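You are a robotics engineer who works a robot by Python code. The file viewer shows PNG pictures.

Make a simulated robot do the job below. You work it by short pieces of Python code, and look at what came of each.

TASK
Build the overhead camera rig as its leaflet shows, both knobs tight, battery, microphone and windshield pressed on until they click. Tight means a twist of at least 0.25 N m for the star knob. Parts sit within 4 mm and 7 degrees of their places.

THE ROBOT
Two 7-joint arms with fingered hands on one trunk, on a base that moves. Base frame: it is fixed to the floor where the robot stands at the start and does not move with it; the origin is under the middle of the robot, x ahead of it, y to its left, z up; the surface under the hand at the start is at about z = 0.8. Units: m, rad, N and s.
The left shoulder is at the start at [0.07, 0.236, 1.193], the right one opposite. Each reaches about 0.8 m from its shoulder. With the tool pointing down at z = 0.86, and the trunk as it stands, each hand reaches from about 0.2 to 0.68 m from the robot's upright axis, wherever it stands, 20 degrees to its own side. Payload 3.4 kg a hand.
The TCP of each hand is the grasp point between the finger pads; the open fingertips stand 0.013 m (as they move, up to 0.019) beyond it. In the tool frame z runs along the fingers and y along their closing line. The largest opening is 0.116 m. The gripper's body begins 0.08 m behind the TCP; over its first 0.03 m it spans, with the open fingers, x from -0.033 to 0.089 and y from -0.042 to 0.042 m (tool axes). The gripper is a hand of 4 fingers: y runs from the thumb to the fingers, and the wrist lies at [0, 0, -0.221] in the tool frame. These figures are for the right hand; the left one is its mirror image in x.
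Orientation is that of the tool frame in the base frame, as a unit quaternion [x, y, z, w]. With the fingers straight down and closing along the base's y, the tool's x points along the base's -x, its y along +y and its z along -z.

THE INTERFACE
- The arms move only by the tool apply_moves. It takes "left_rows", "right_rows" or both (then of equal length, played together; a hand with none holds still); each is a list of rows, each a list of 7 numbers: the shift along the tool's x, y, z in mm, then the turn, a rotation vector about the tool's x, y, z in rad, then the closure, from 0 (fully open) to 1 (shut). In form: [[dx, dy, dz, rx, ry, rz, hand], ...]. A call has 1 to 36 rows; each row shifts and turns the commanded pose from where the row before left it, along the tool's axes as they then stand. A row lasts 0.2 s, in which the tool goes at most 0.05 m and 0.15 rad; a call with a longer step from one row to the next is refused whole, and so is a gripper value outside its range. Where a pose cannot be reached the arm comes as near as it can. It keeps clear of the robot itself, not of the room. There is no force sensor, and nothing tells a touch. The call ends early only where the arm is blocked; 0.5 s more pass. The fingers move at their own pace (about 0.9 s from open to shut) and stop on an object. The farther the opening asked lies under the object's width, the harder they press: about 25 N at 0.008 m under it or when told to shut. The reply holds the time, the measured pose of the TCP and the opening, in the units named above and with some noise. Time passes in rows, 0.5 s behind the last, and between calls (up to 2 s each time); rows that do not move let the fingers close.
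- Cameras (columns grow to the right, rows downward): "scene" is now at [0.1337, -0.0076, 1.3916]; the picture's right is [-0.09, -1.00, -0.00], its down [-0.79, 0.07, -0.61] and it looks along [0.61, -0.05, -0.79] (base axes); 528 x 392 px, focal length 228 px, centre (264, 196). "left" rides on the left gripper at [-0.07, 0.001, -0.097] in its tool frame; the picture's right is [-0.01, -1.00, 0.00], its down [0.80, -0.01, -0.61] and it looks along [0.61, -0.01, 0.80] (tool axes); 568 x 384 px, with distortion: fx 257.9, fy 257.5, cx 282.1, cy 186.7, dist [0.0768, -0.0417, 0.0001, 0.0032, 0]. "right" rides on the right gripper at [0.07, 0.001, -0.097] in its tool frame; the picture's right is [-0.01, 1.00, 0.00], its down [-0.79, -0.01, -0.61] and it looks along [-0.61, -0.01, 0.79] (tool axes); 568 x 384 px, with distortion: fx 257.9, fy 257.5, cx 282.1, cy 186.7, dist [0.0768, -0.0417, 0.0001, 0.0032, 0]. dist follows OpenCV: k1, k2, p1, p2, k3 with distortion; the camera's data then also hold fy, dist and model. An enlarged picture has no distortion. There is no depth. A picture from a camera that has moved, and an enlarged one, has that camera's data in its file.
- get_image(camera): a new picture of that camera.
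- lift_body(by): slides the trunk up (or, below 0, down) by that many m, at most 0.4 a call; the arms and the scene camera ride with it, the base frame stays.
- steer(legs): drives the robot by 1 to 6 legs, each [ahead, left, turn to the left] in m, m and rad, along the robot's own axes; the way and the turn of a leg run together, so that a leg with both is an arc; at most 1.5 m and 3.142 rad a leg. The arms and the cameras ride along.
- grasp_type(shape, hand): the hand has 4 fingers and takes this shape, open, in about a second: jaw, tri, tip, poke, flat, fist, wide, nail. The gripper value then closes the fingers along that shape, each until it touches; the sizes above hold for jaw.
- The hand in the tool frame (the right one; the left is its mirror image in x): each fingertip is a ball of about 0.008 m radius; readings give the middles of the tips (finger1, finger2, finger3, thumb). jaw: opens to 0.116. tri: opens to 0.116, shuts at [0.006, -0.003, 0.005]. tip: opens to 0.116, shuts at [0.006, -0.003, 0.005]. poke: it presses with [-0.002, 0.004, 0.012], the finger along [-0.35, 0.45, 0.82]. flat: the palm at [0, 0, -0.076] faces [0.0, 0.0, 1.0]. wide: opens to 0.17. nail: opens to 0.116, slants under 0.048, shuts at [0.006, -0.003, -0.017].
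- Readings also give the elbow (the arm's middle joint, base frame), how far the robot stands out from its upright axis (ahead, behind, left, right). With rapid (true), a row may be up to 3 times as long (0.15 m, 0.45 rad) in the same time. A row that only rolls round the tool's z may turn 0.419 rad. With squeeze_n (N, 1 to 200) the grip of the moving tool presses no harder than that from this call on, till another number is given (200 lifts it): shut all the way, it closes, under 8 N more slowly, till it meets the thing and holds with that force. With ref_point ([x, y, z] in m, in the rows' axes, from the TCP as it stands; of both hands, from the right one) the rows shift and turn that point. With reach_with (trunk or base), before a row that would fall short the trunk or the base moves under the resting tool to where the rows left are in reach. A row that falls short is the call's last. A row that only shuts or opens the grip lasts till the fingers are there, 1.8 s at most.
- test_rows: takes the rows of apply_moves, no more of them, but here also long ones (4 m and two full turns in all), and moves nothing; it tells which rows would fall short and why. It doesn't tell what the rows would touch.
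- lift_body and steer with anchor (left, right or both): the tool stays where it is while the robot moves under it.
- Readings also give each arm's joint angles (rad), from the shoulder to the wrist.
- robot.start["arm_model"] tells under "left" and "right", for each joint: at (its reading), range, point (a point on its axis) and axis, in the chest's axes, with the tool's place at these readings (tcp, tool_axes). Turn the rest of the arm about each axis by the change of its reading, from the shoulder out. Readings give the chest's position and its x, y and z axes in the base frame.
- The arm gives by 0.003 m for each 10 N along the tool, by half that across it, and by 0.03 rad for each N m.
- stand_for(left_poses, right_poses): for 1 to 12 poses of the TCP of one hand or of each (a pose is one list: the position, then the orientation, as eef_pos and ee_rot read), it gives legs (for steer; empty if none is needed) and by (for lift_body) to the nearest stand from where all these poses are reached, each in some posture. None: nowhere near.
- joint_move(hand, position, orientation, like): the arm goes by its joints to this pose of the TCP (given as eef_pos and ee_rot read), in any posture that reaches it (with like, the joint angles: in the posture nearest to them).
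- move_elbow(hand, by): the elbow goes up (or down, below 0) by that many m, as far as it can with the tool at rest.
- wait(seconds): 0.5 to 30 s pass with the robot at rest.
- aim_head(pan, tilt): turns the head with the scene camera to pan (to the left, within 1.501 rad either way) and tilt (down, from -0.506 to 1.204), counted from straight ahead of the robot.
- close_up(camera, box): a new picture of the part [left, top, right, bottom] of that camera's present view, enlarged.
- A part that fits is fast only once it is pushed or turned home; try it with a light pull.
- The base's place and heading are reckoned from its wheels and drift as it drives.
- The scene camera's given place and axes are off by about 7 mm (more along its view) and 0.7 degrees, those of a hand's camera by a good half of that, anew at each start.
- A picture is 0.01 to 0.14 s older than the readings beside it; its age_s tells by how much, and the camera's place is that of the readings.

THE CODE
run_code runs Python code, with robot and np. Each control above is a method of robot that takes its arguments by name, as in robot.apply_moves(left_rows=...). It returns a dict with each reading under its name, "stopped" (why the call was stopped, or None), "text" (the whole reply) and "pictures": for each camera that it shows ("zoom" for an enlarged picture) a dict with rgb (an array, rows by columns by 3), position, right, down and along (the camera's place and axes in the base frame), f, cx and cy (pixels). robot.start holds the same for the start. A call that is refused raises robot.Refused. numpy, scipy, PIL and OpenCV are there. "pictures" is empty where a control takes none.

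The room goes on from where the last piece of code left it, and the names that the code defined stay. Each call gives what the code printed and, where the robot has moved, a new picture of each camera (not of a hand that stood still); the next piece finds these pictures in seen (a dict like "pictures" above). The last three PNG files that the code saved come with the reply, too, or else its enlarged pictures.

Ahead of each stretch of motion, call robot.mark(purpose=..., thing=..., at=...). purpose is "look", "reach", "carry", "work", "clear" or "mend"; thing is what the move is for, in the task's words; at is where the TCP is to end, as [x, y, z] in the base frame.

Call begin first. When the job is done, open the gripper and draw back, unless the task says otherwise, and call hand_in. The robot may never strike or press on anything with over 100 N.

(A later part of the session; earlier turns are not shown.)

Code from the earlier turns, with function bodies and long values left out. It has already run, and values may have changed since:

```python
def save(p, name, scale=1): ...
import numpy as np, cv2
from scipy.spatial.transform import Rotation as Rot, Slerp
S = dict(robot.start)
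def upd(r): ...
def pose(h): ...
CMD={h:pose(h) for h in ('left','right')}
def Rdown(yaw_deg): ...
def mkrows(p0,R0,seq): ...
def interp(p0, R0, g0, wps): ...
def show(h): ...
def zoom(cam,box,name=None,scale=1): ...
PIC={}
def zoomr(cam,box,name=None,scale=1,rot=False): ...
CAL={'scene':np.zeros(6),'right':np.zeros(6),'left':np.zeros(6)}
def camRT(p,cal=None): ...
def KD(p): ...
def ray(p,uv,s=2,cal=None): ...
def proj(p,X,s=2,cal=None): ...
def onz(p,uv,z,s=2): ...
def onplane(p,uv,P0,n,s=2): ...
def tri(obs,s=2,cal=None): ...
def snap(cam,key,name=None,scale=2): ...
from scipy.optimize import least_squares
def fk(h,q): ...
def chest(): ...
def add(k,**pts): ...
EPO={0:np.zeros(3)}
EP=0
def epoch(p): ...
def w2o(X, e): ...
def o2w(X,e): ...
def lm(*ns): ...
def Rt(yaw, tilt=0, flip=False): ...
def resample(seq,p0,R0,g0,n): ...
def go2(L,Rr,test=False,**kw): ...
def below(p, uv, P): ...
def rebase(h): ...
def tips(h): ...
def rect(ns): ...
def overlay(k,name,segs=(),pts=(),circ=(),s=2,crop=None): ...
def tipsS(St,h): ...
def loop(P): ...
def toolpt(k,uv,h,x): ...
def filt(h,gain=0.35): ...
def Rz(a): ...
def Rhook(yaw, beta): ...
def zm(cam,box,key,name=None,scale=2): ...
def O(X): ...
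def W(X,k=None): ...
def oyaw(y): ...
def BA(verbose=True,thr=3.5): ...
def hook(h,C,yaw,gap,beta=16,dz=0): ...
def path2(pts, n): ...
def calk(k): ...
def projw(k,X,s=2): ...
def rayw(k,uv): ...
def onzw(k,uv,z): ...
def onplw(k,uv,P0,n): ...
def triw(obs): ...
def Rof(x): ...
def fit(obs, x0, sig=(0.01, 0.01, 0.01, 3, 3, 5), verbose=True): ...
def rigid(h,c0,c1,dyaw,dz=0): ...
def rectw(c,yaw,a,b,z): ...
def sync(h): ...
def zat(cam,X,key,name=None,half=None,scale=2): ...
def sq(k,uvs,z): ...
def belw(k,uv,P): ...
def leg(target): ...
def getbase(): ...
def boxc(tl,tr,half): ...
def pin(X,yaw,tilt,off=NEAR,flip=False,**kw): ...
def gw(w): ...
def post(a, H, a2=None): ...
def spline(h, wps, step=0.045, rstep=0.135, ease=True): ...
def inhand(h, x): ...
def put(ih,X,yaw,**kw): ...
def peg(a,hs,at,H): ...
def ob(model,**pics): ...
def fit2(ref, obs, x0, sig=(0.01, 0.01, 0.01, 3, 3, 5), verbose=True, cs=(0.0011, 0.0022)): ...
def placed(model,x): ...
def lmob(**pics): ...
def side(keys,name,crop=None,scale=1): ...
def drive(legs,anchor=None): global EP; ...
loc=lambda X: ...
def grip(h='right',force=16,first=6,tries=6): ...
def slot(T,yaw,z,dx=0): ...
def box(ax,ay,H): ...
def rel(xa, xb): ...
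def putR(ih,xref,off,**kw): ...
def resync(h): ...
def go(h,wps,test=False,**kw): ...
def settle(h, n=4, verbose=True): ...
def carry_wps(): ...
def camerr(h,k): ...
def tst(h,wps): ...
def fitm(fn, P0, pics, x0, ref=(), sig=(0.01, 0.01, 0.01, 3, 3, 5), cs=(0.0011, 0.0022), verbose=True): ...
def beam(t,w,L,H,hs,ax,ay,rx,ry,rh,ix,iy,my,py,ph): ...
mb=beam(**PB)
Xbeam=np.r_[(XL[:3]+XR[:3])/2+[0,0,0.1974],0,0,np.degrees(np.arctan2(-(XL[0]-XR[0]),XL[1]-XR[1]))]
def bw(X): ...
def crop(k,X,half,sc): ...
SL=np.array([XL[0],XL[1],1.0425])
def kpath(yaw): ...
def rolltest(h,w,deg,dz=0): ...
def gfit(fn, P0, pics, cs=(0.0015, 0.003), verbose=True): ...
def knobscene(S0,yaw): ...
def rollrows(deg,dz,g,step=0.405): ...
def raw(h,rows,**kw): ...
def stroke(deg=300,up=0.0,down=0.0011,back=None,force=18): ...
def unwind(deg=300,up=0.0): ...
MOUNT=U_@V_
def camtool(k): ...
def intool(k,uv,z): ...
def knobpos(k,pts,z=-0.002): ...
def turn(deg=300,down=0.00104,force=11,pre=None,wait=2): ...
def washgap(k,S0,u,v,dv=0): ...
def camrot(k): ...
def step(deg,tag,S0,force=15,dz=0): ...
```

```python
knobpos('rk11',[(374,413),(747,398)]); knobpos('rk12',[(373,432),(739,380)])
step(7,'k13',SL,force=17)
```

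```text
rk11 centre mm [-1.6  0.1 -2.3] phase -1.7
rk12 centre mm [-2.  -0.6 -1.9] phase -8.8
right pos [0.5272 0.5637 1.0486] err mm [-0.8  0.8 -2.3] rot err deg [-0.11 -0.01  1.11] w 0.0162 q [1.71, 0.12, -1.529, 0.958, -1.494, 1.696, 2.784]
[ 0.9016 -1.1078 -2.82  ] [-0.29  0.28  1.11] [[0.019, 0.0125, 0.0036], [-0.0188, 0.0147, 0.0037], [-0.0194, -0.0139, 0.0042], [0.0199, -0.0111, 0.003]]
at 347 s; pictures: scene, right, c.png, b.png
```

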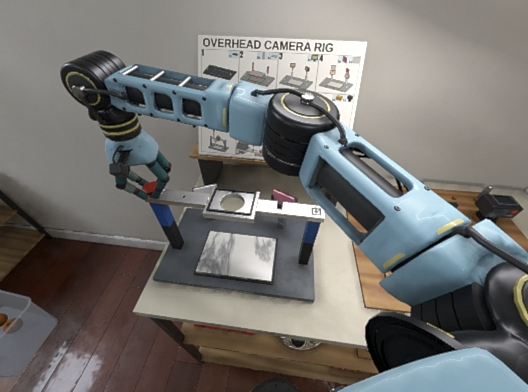

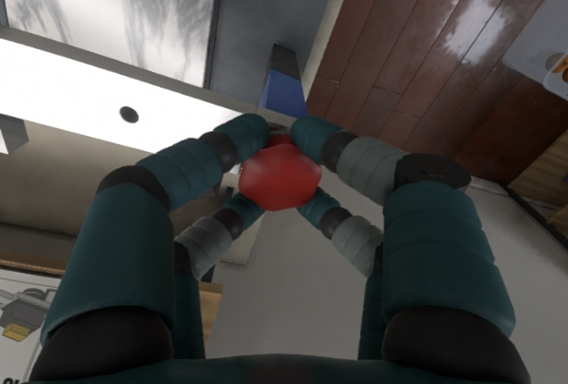

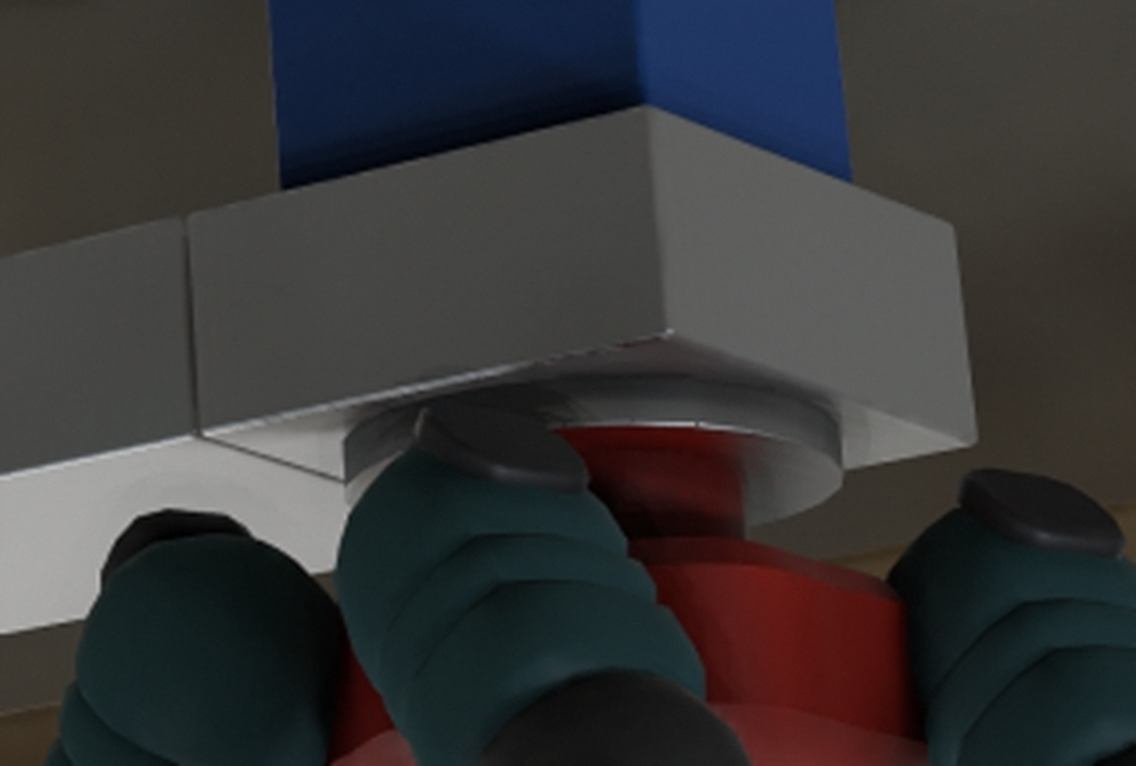

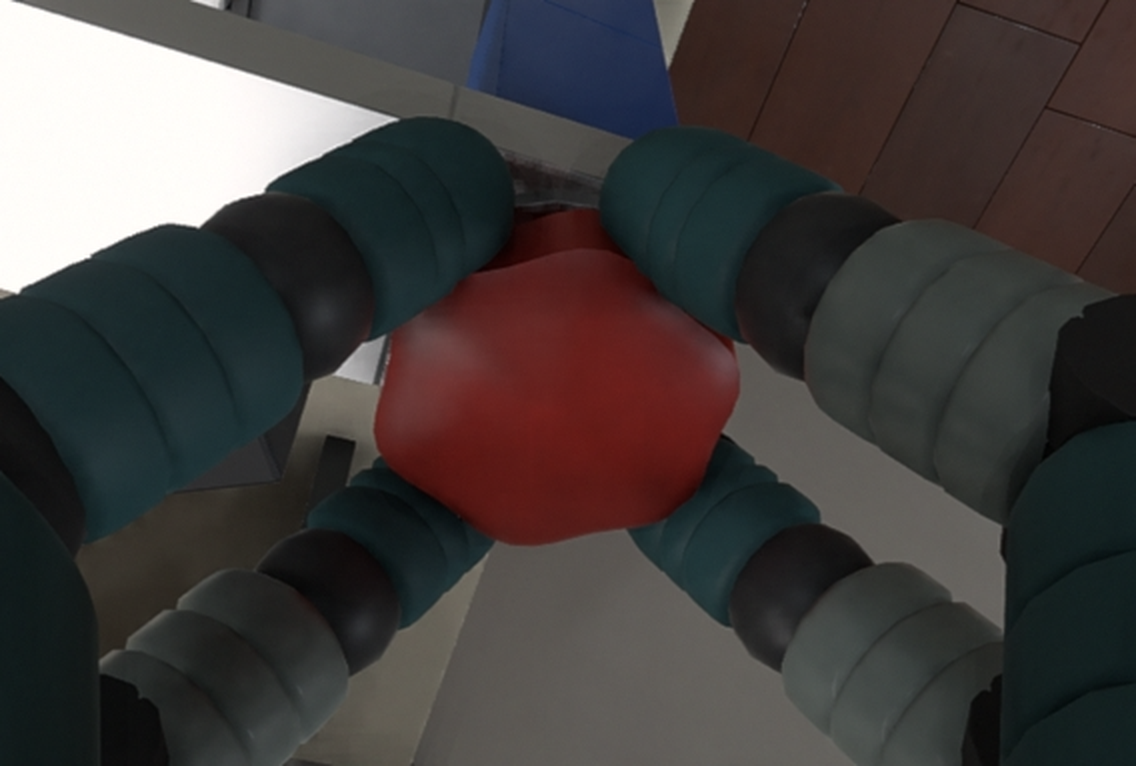

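```python
zm('right',[0,0,568,384],'kt1',None)
robot.mark(purpose='clear',thing='first knob',at=list(map(float,CMD['right'][0]+[0,0,0.05])))
raw('right',[[0,0,0,0,0,0,gw(0.042)]])
zm('right',[0,0,568,384],'kt2',None); print(camrot('kt1'),camrot('kt2'))
import cv2
def relrot(k1,k2):
    # camera rotation between two pictures from far (floor, wall) features
    a,b=[cv2.cvtColor(PIC[k]['rgb'],cv2.COLOR_RGB2GRAY) for k in (k1,k2)]; H,Wd=a.shape
    mask=np.zeros_like(a); mask[:int(H*0.28),int(Wd*0.58):]=255; mask[:int(H*0.6),int(Wd*0.88):]=255; mask[:int(H*0.25),:int(Wd*0.42)]=255
    p1=cv2.goodFeaturesToTrack(a,150,0.01,5,mask=mask); p2,st,err=cv2.calcOpticalFlowPyrLK(a,b,p1,None,winSize=(17,17))
    p1,p2=p1[st[:,0]==1,0],p2[st[:,0]==1,0]; P=PIC[k1]
    d=lambda p:(lambda v:v/np.linalg.norm(v,axis=1)[:,None])(np.c_[(p[:,0]-P['cx'])/P['f'],(p[:,1]-P['cy'])/P['f'],np.ones(len(p))])
    d1,d2=d(p1),d(p2); keep=np.ones(len(d1),bool)
    for it in range(5):
        Rr,_=Rot.align_vectors(d1[keep],d2[keep]); e=np.linalg.norm(Rr.apply(d2)-d1,axis=1); keep=e<np.percentile(e,70)
    return np.degrees(MOUNT@Rr.as_rotvec()).round(2),len(d1)
print('tool-frame turn on release',relrot('kt1','kt2'))
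zat('left',SL+[0,0,-0.005],'kL_l14','c.png',half=48); zat('scene',[0.51,0.384,0.9],'s14x','a.png',half=110)
```

```text
right pos [0.5283 0.563  1.0492] err mm [ 0.3  0.1 -1.7] rot err deg [-0.23 -0.03  0.07] w 0.0419 q [1.71, 0.112, -1.529, 0.942, -1.494, 1.7, 2.796]
[-0.29  0.28  1.11] [-0.21  0.26  0.18]
tool-frame turn on release (array([ 0.06, -0.35,  0.64]), 127)
at 349 s; pictures: scene, right, c.png, a.png
```

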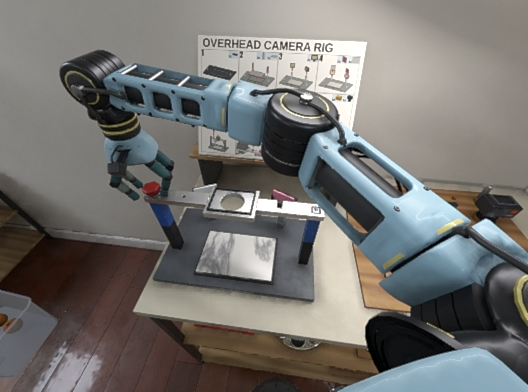

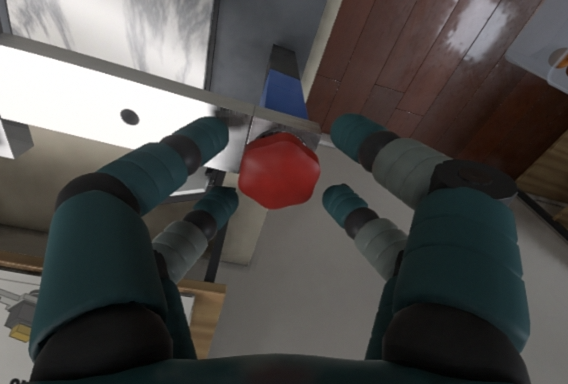

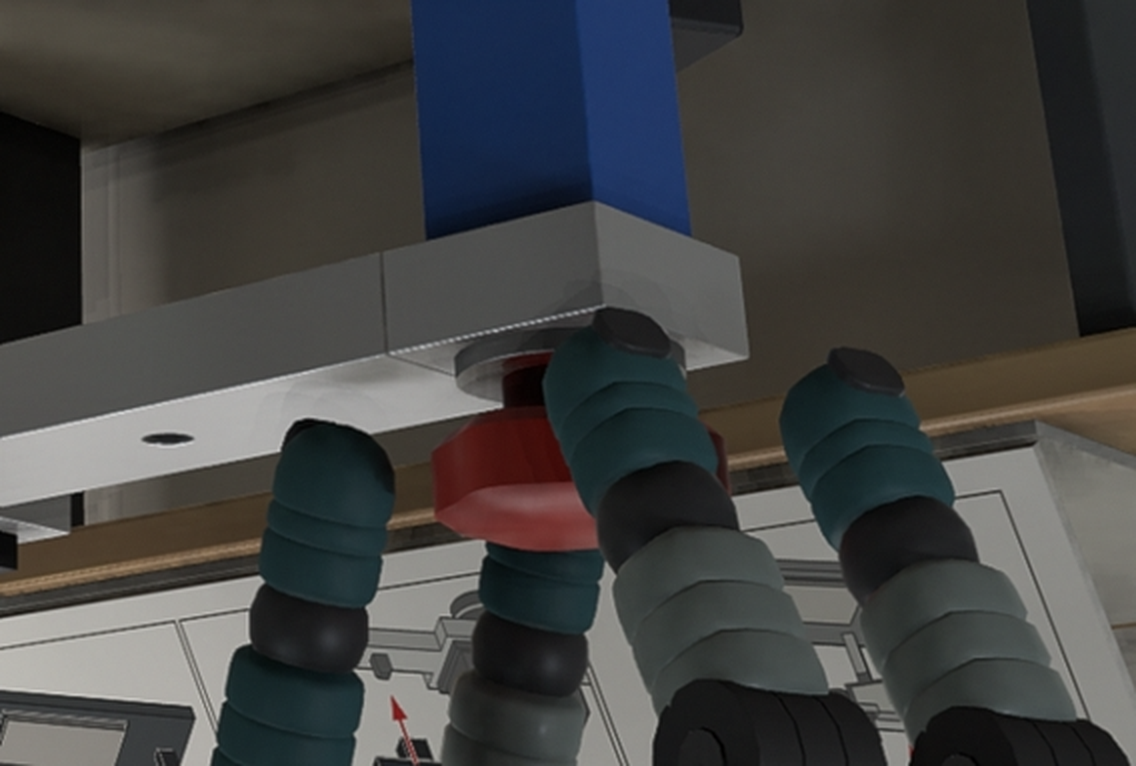

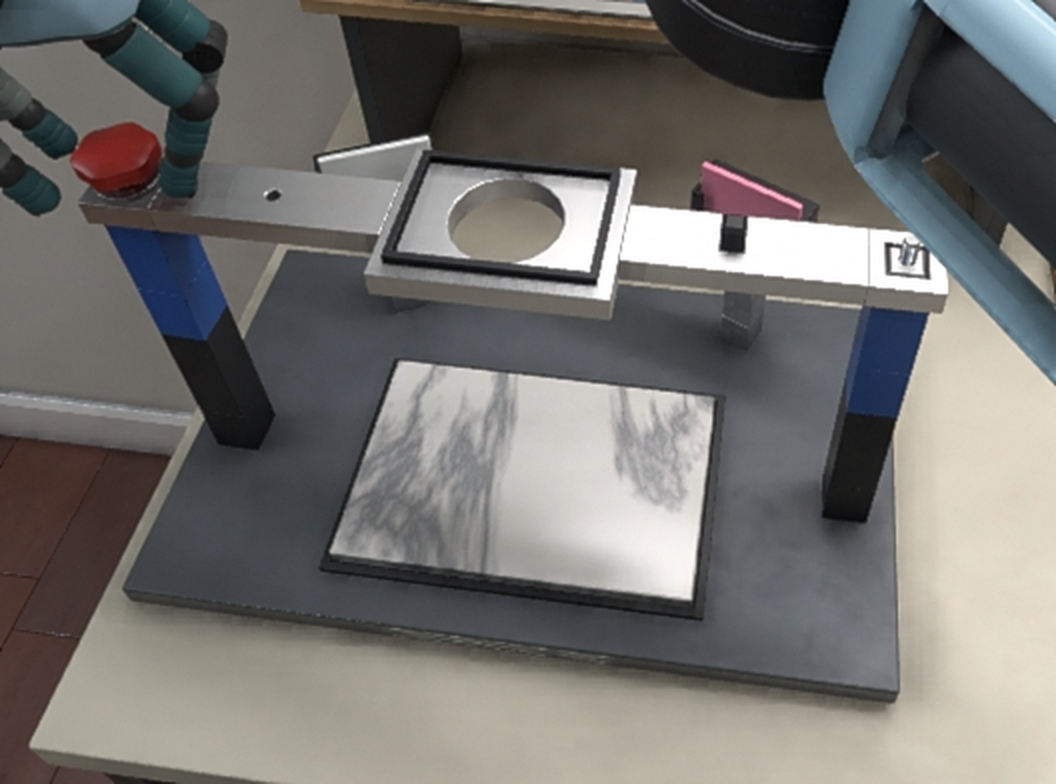

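```python
p0,R0=CMD['right']
go('right',[dict(p=p0+[0,0,0.022],n=1),dict(p=p0+[0,-0.012,0.05],g=gw(0.05),n=1)])
K2=np.array([0.478,-0.403,0.825])
robot.mark(purpose='reach',thing='second knob',at=list(map(float,O(K2+[0,0,0.004]))))
BASE=getbase(); print(BASE)
drive([leg([0.031,0.125,35.0])])
show('right'); show('left')
y0=np.degrees(np.arctan2(-CMD['right'][1][1,0],-CMD['right'][1][0,0])); print(y0)
wps=spline('right',[dict(p=O([0.525,0.22,1.10]),R=Rt(y0+45,0)),dict(p=O([0.535,0.0,1.06]),R=Rt(y0+90,0)),dict(p=O([0.50,-0.28,0.96]),R=Rt(y0+155,0)),dict(p=O(K2+[0,0.003,0.06]),R=Rt(oyaw(195),0))],rstep=0.14)
go('right',wps)
zat('right',K2,'k2_r','b.png',half=80); zm('right',[0,0,568,384],'k2_rf','c.png'); zat('scene',[0.68,-0.2,0.84],'tr_s','a.png',half=110)
```

```text
right pos [0.5277 0.5519 1.1003] err mm [-0.3  1.  -0.6] rot err deg [-0.23 -0.03  0.07] w 0.0497 q [1.792, 0.131, -1.491, 0.944, -1.457, 1.785, 2.791]
[0.0426, 0.2643, np.float64(34.95042550298022)]
[0.0306, 0.1232, 0.61] [0.612, 0.263, 0.553, 0.309]
right pos [0.5165 0.4129 1.0995] err mm [ 1.5  0.8 -0.7] rot err deg [0. 0. 0.] w 0.0497 q [1.792, 0.131, -1.492, 0.942, -1.457, 1.787, 2.791]
left pos [0.2657 0.5922 1.0739] err mm [-0.6  1.5 -0.3] rot err deg [0. 0. 0.] w 0.17 q [1.45, 1.208, -1.173, 1.817, -1.21, 1.564, 0.744]
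12.743878917615998
right pos [ 0.4753 -0.3987  0.8823] err mm [ 1.1  1.  -2.7] rot err deg [ 0.2   0.26 -0.08] w 0.0495 q [1.681, 2.395, -1.838, 1.524, -1.642, 1.379, -2.068]
at 359 s; pictures: scene, right, left, b.png, c.png, a.png
```

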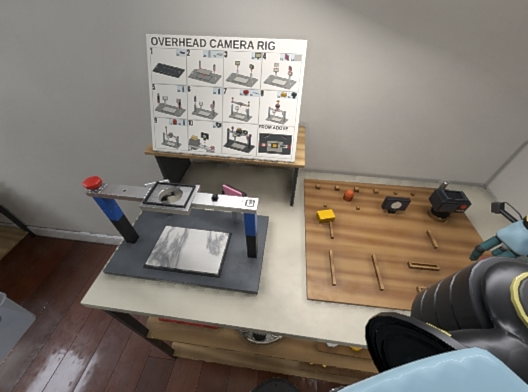

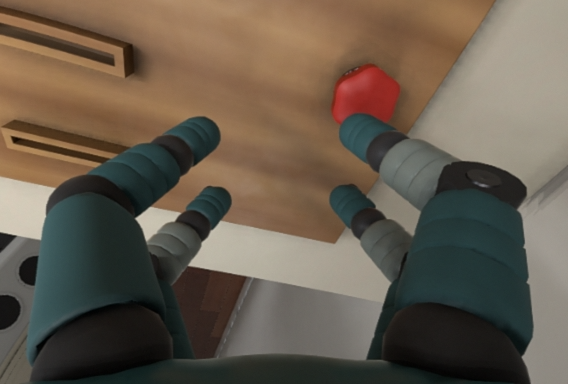

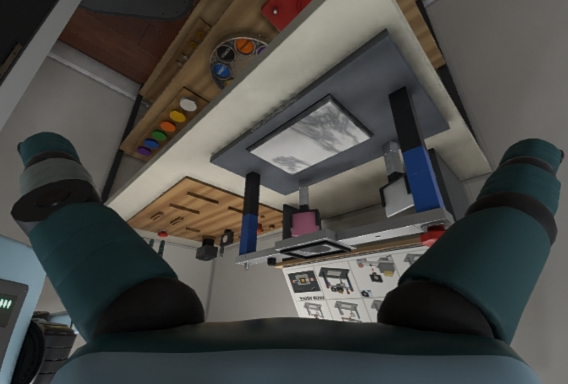

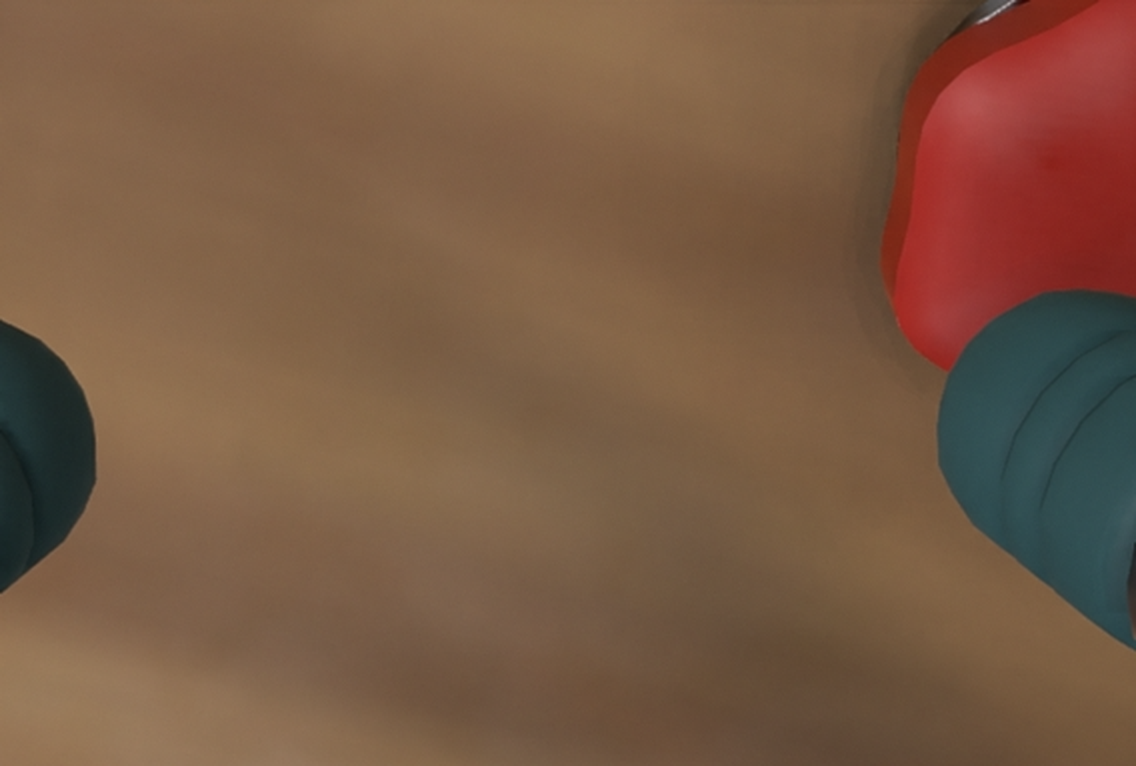

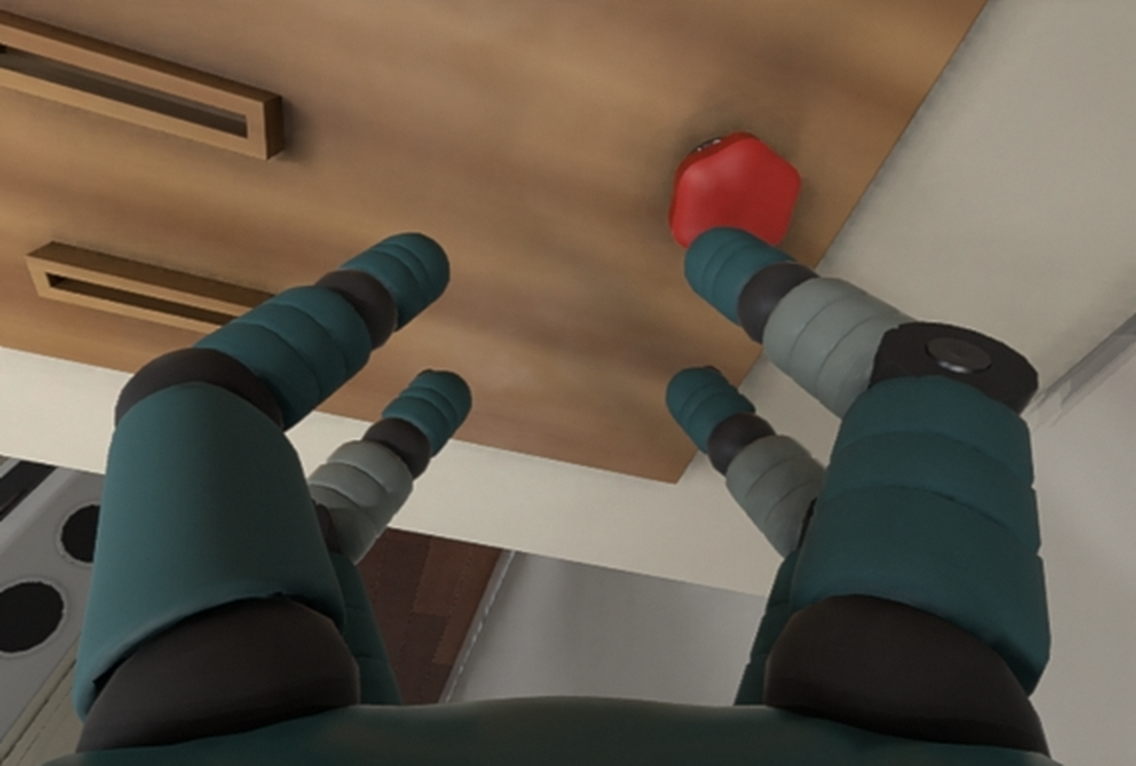

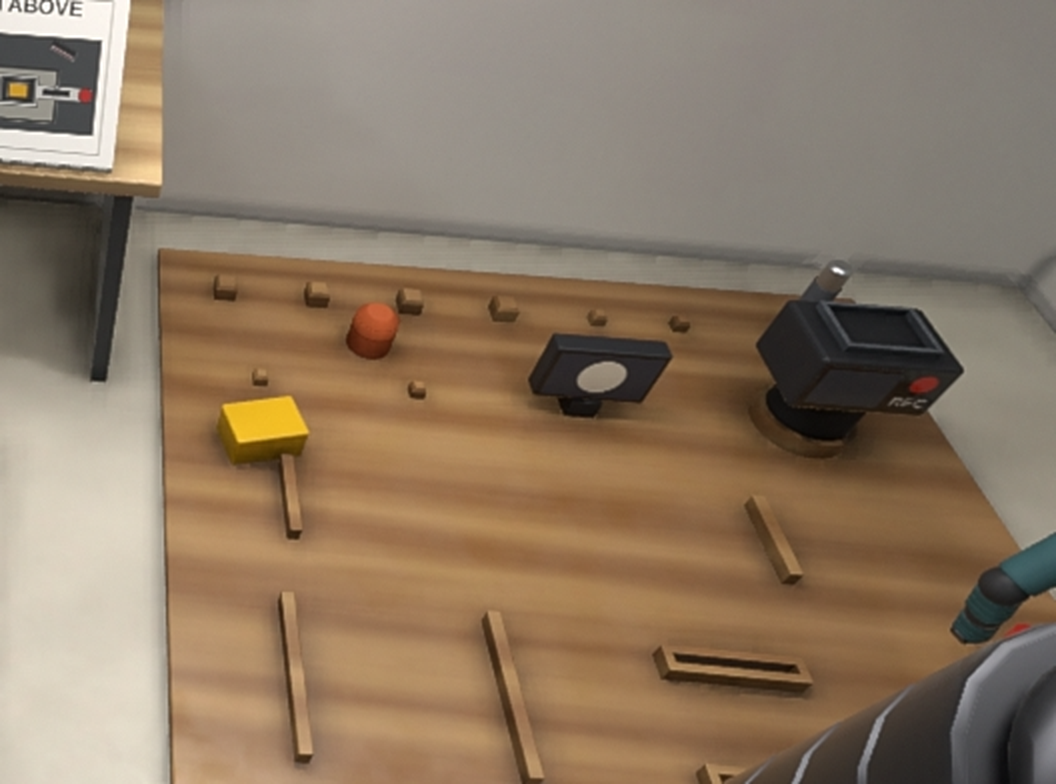

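```python
zm('right',[300,50,440,145],'k2_r2','b.png'); print(camerr('right','k2_r2')*1000, sync('right')*1000)
zat('scene',[0.51,0.384,0.92],'s_B','a.png',half=110); zat('left',[0.51,0.384,0.95],'l_B','c.png',half=140)
```

```text
[ 1.9482  0.8843 -2.7   ] [ 0.7631  0.196  -2.775 ]
at 359 s; pictures: scene, b.png, a.png, c.png
```

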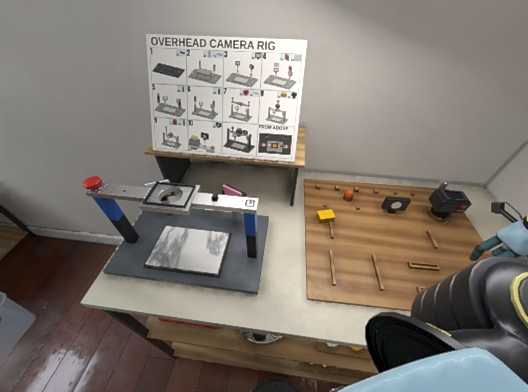

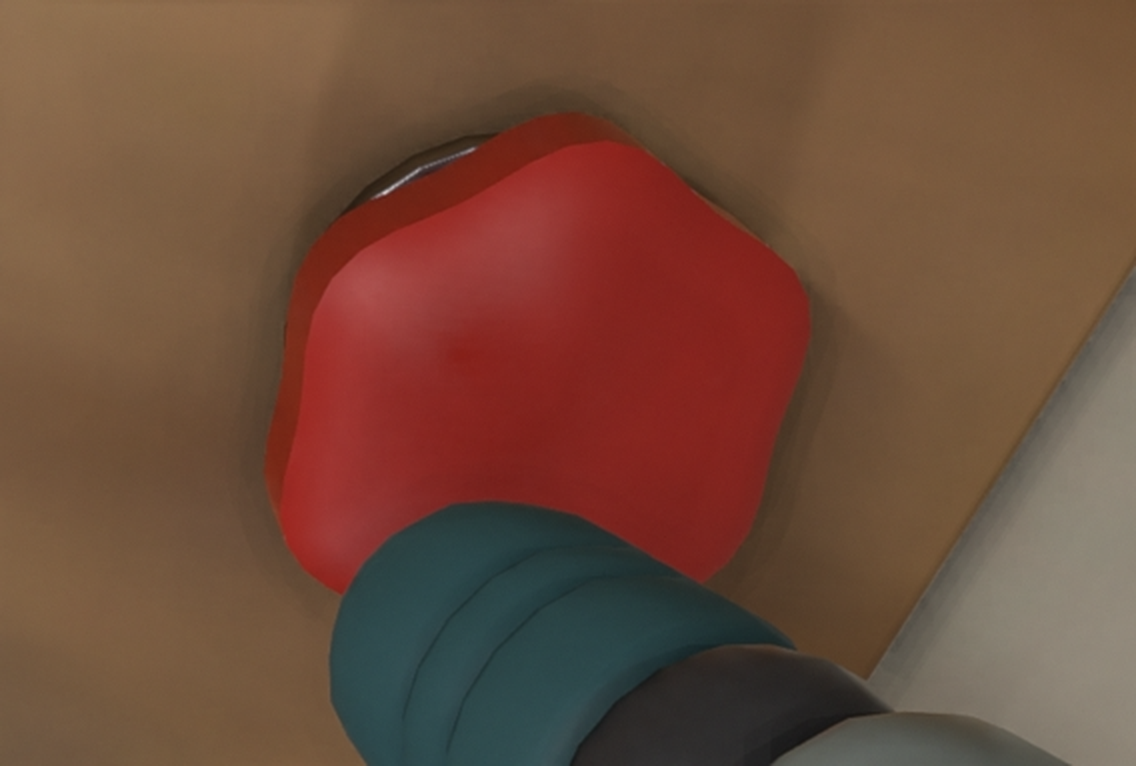

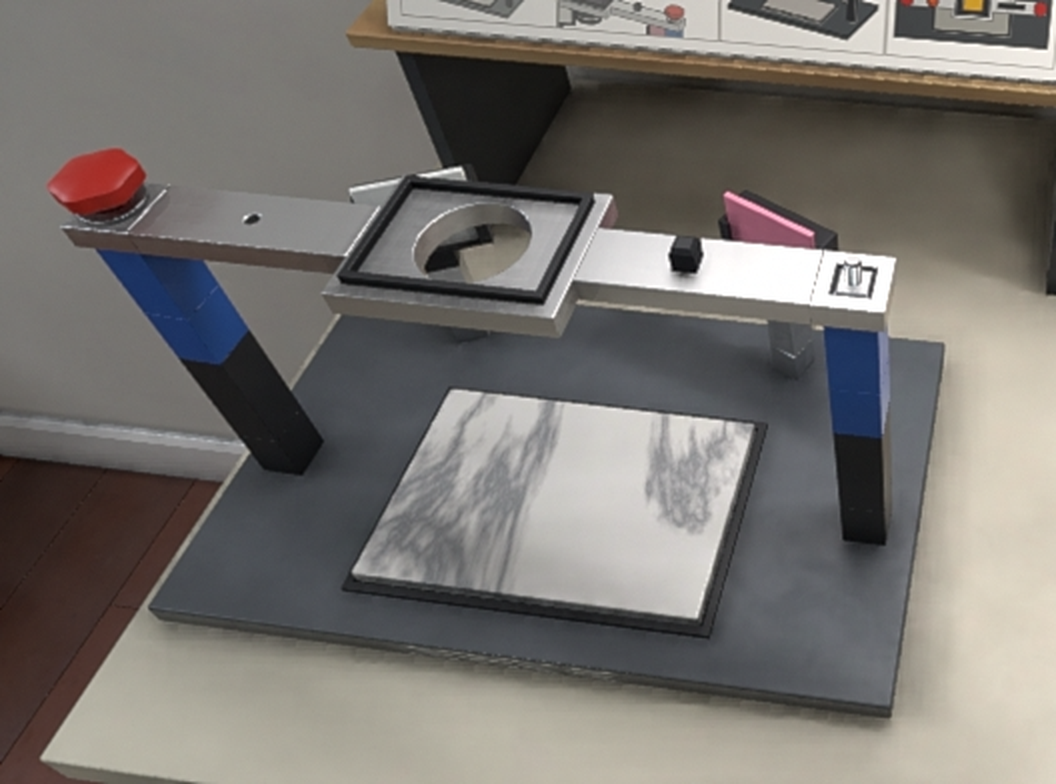

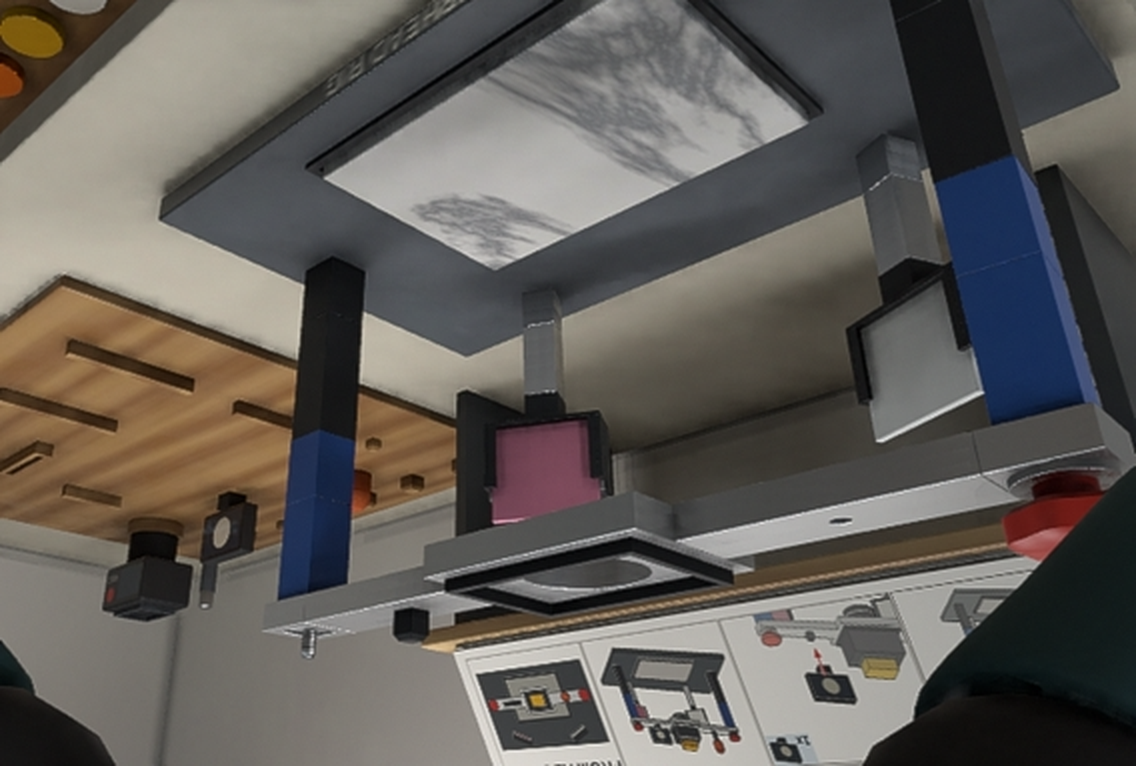

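```python
CMD['right']=(CMD['right'][0]+sync('right'),CMD['right'][1])
def reg(pics):
    E0=EPO[EP].copy(); L=lmob(**pics); gs=sorted({PIC[o[0]]['grp'] for o in L}); gsig=np.array([.0011]*3+[.0022]*3)
    def res(z):
        E=E0+z[:3]*[.006,.006,.01]; out=[]
        for k,uv,P in L:
            p=PIC[k]; gi=3+6*gs.index(p['grp']); out.append((proj(p,w2o(np.array([P]),E),2,{p['cam']:CAL[p['cam']]+z[gi:gi+6]*gsig})[0]-uv)/1.6)
        return np.concatenate(out+[z])
    s=least_squares(res,np.zeros(3+6*len(gs))); EPO[EP]=E0+s.x[:3]*[.006,.006,.01]; print(E0,'->',EPO[EP],'rms',(s.fun[:2*len(L)].std()*1.6).round(1))
refB=dict(s_B=dict(pFR=(891,708),pBR=(944,343),fFR=(711,633),fBR=(767,423),fFL=(343,585)),l_B=dict(pFR=(159,219),pBR=(467,356),pBL=(1119,88),fFR=(306,168),fBL=(822,111)),tr_s=dict(mon_foot_l=(562,414),mon_foot_r=(596,416)))
reg(refB)
xb2=fit2(lmob(s_B=refB['s_B'],l_B=refB['l_B']),ob(mb,s_B=dict(eRB=(896,258),eRF=(888,315),sRB=(824,252),sRF=(812,309),cBR=(612,194),cFR=(557,320),cFL=(324,296),eLF=(64,227),sLF=(133,234),mic=(252,218)),l_B=dict(eRF=(263,631),eRFb=(265,604),cFR=(424,576),cFRb=(426,544),cFLb=(635,491),cFL=(636,526),mic=(840,520),eLFb=(1093,402),sLFb=(974,432))),Xbeam); print(rel(Xbeam,xb2))
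V=np.array([onzw('k2_r2',uv,0.8295) for uv in [(335,275),(606,141),(803,284),(738,550),(294,556)]])
c=(V[0]+V[3]+V[2]+V[4])/4; print(c,[(round(np.linalg.norm(v-c)*1000,1),round(np.degrees(np.arctan2(*(v-c)[1::-1])))) for v in V])
```

```text
[ 0.0015 -0.003   0.0057] -> [ 0.0021 -0.0022  0.0063] rms 1.2
pos [0.5132 0.3834 1.0196] tilt x,y, yaw [-0.13 -1.66 -4.34] sd [0.4 0.4 0.4] [0.11 0.48 0.13]
  rms 1.2 big [('s_B', (133, 234), [-4.0, -1.0])]
(array([-0.1, -0.5,  4.8]), array([-0.  , -1.66, -0.19]))
[ 0.5051 -0.4416  0.8295] [(np.float64(19.0), 72), (np.float64(18.7), 12), (np.float64(18.6), -45), (np.float64(19.0), -106), (np.float64(19.2), 136)]
at 359 s; pictures: scene
```

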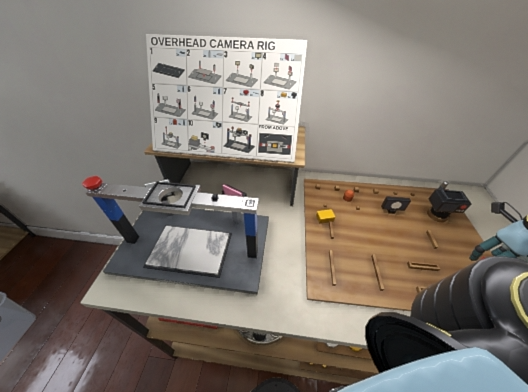

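```python
Xbeam=np.array([0.5132,0.3836,1.017,0,0,-4.25])
K2=np.array([0.5051,-0.4416,0.8250])
G=pin(K2,223.8,0,off=np.array([0,0.0,0.0042])); G['p']=G['p']-np.array([0.0008,0.0005,0])
robot.mark(purpose='reach',thing='second knob',at=list(map(float,G['p'])))
go('right',spline('right',[dict(p=G['p']+[-0.002,0.003,0.03],R=G['R']),dict(p=G['p'],R=G['R'])],step=0.025))
zm('right',[153,86,413,262],'k2_r3','b.png')
```

```text
right pos [ 0.5001 -0.4429  0.8292] err mm [0.7 0.1 0. ] rot err deg [ 0.19 -0.17 -0.11] w 0.0495 q [1.827, 2.21, -2.044, 1.129, -1.593, 1.267, -2.759]
at 361 s; pictures: scene, right, b.png
```

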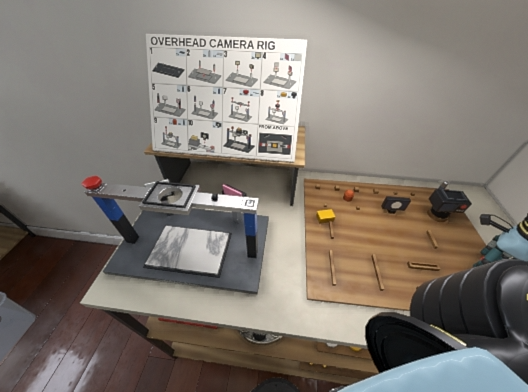

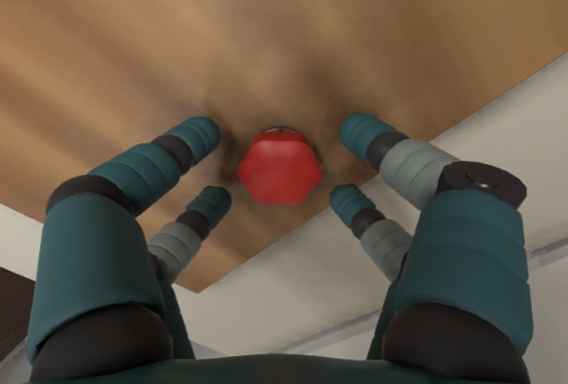

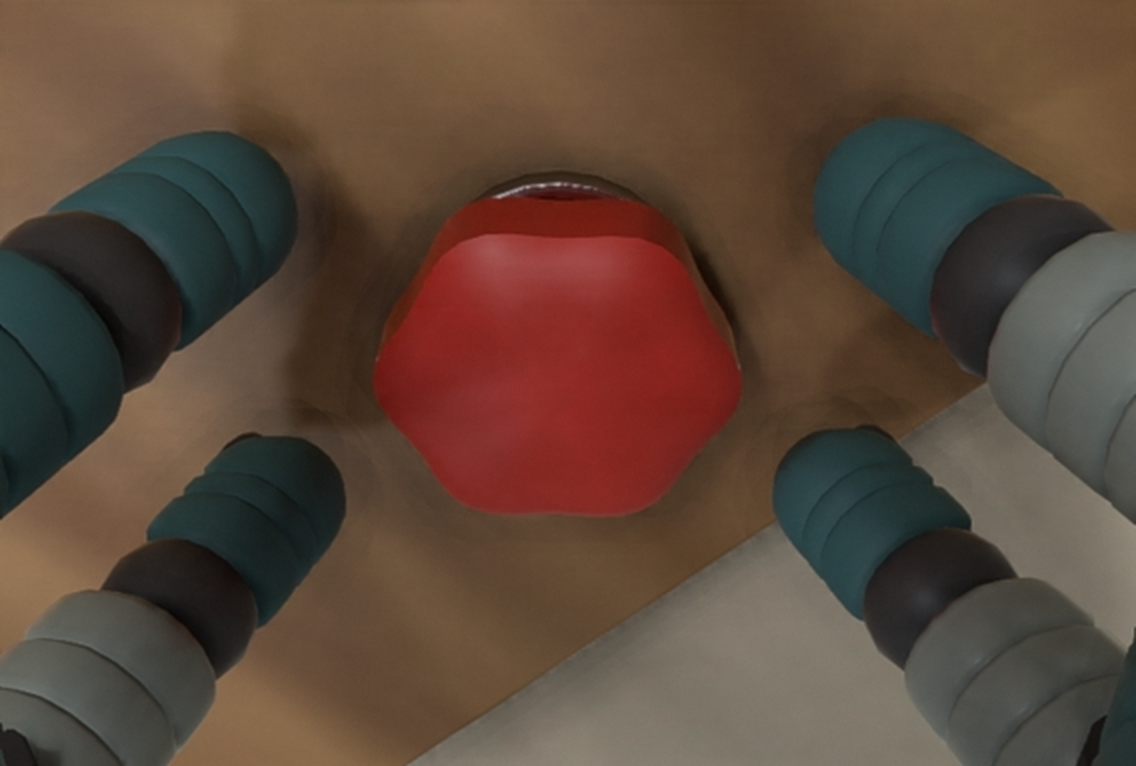

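```python
c,ph=knobpos('k2_r3',[(373,380),(742,386)])
p0,R0=CMD['right']
go('right',[dict(p=p0+R0@[0.0003,0,0.0007],g=gw(0.036))])
grip(force=14,first=2)
zm('right',[153,86,413,262],'k2_r4',None)
SR=np.array([0.4997,0.2037,Xbeam[2]+0.0272])
def kpath2(yaw):
    y0=223.8; f=lambda t: Rt(oyaw(y0+(yaw-y0)*t),0); p0,R0=CMD['right']
    return spline('right',[dict(p=p0+[0,0.003,0.04],R=R0),dict(p=O([0.515,-0.28,0.985]),R=f(0.2)),dict(p=O([0.525,-0.04,1.075]),R=f(0.6)),dict(p=O(SR+[0.003,-0.04,0.042]),R=f(0.97)),dict(p=O(SR+[0,0,0.025]),R=f(1))],rstep=0.14)
for yaw in (335,345,355): print(yaw); rolltest('right',kpath2(yaw),320,20)
```

```text
k2_r3 centre mm [-0.6 -0.   0.2] phase 2.3
right pos [ 0.4997 -0.4436  0.8277] err mm [ 0.1 -0.8 -0.8] rot err deg [ 0.04 -0.11 -0.11] w 0.0368 q [1.829, 2.21, -2.047, 1.129, -1.593, 1.264, -2.759]
right pos [ 0.5009 -0.4426  0.8283] err mm [ 1.3  0.2 -0.2] rot err deg [ 0.04 -0.11 -0.11] w 0.0185 q [1.831, 2.208, -2.051, 1.126, -1.593, 1.262, -2.761]
grip after 1 [[0.0195, 0.0146, 0.0039], [-0.0193, 0.0147, 0.0036], [-0.0188, -0.0146, 0.0046], [0.0195, -0.0151, 0.0042]]
335
every row is in reach
right fingertips at the last pose, as now bent (base frame): [[0.476, 0.212, 1.047], [0.513, 0.222, 1.047], [0.52, 0.193, 1.047], [0.484, 0.183, 1.047]]
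345
every row is in reach
right fingertips at the last pose, as now bent (base frame): [[0.474, 0.208, 1.047], [0.509, 0.224, 1.047], [0.521, 0.197, 1.047], [0.487, 0.181, 1.047]]
355
every row is in reach
right fingertips at the last pose, as now bent (base frame): [[0.474, 0.204, 1.047], [0.505, 0.225, 1.047], [0.522, 0.201, 1.047], [0.491, 0.179, 1.047]]
at 365 s; pictures: scene, right, 734_zoom.png
```

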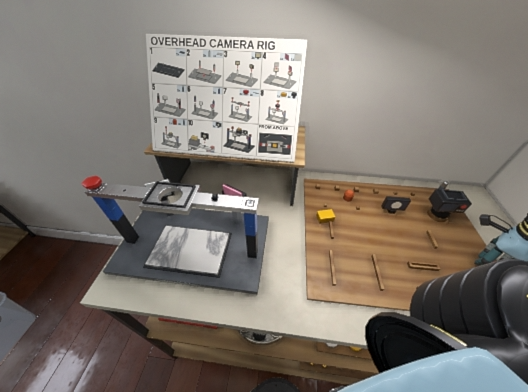

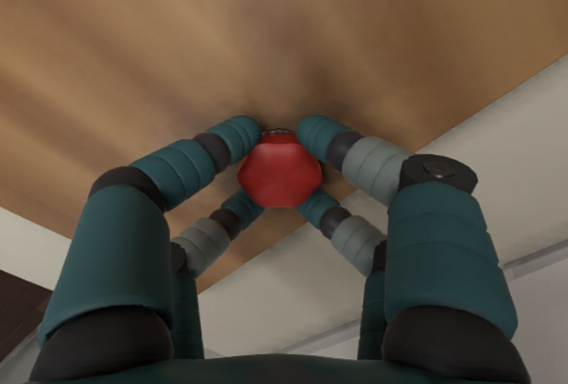

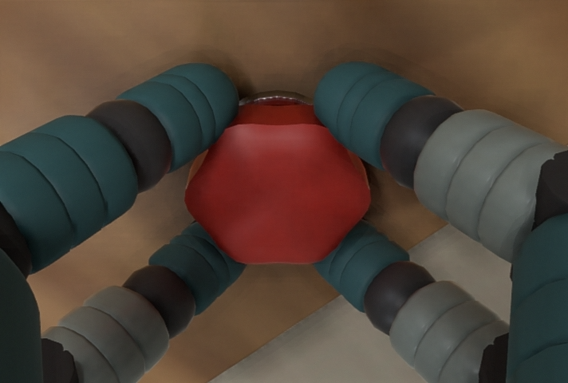

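```python
robot.mark(purpose='carry',thing='second knob',at=list(map(float,O(SR+[0,0,0.012]))))
go('right',kpath2(352))
zat('left',SR+[0,0,0.0],'kR_l','c.png',half=34); zat('scene',SR+[0,0,0.005],'kR_s','a.png',half=40); zm('right',[153,86,413,262],'kR_r','b.png')
```

```text
right pos [0.4994 0.2028 1.0715] err mm [0.5 0.  2.3] rot err deg [ 0.24  0.1  -0.13] w 0.0178 q [1.569, 0.941, -1.251, 1.963, -1.447, 1.857, -2.915]
at 370 s; pictures: scene, right, c.png, a.png, b.png
```

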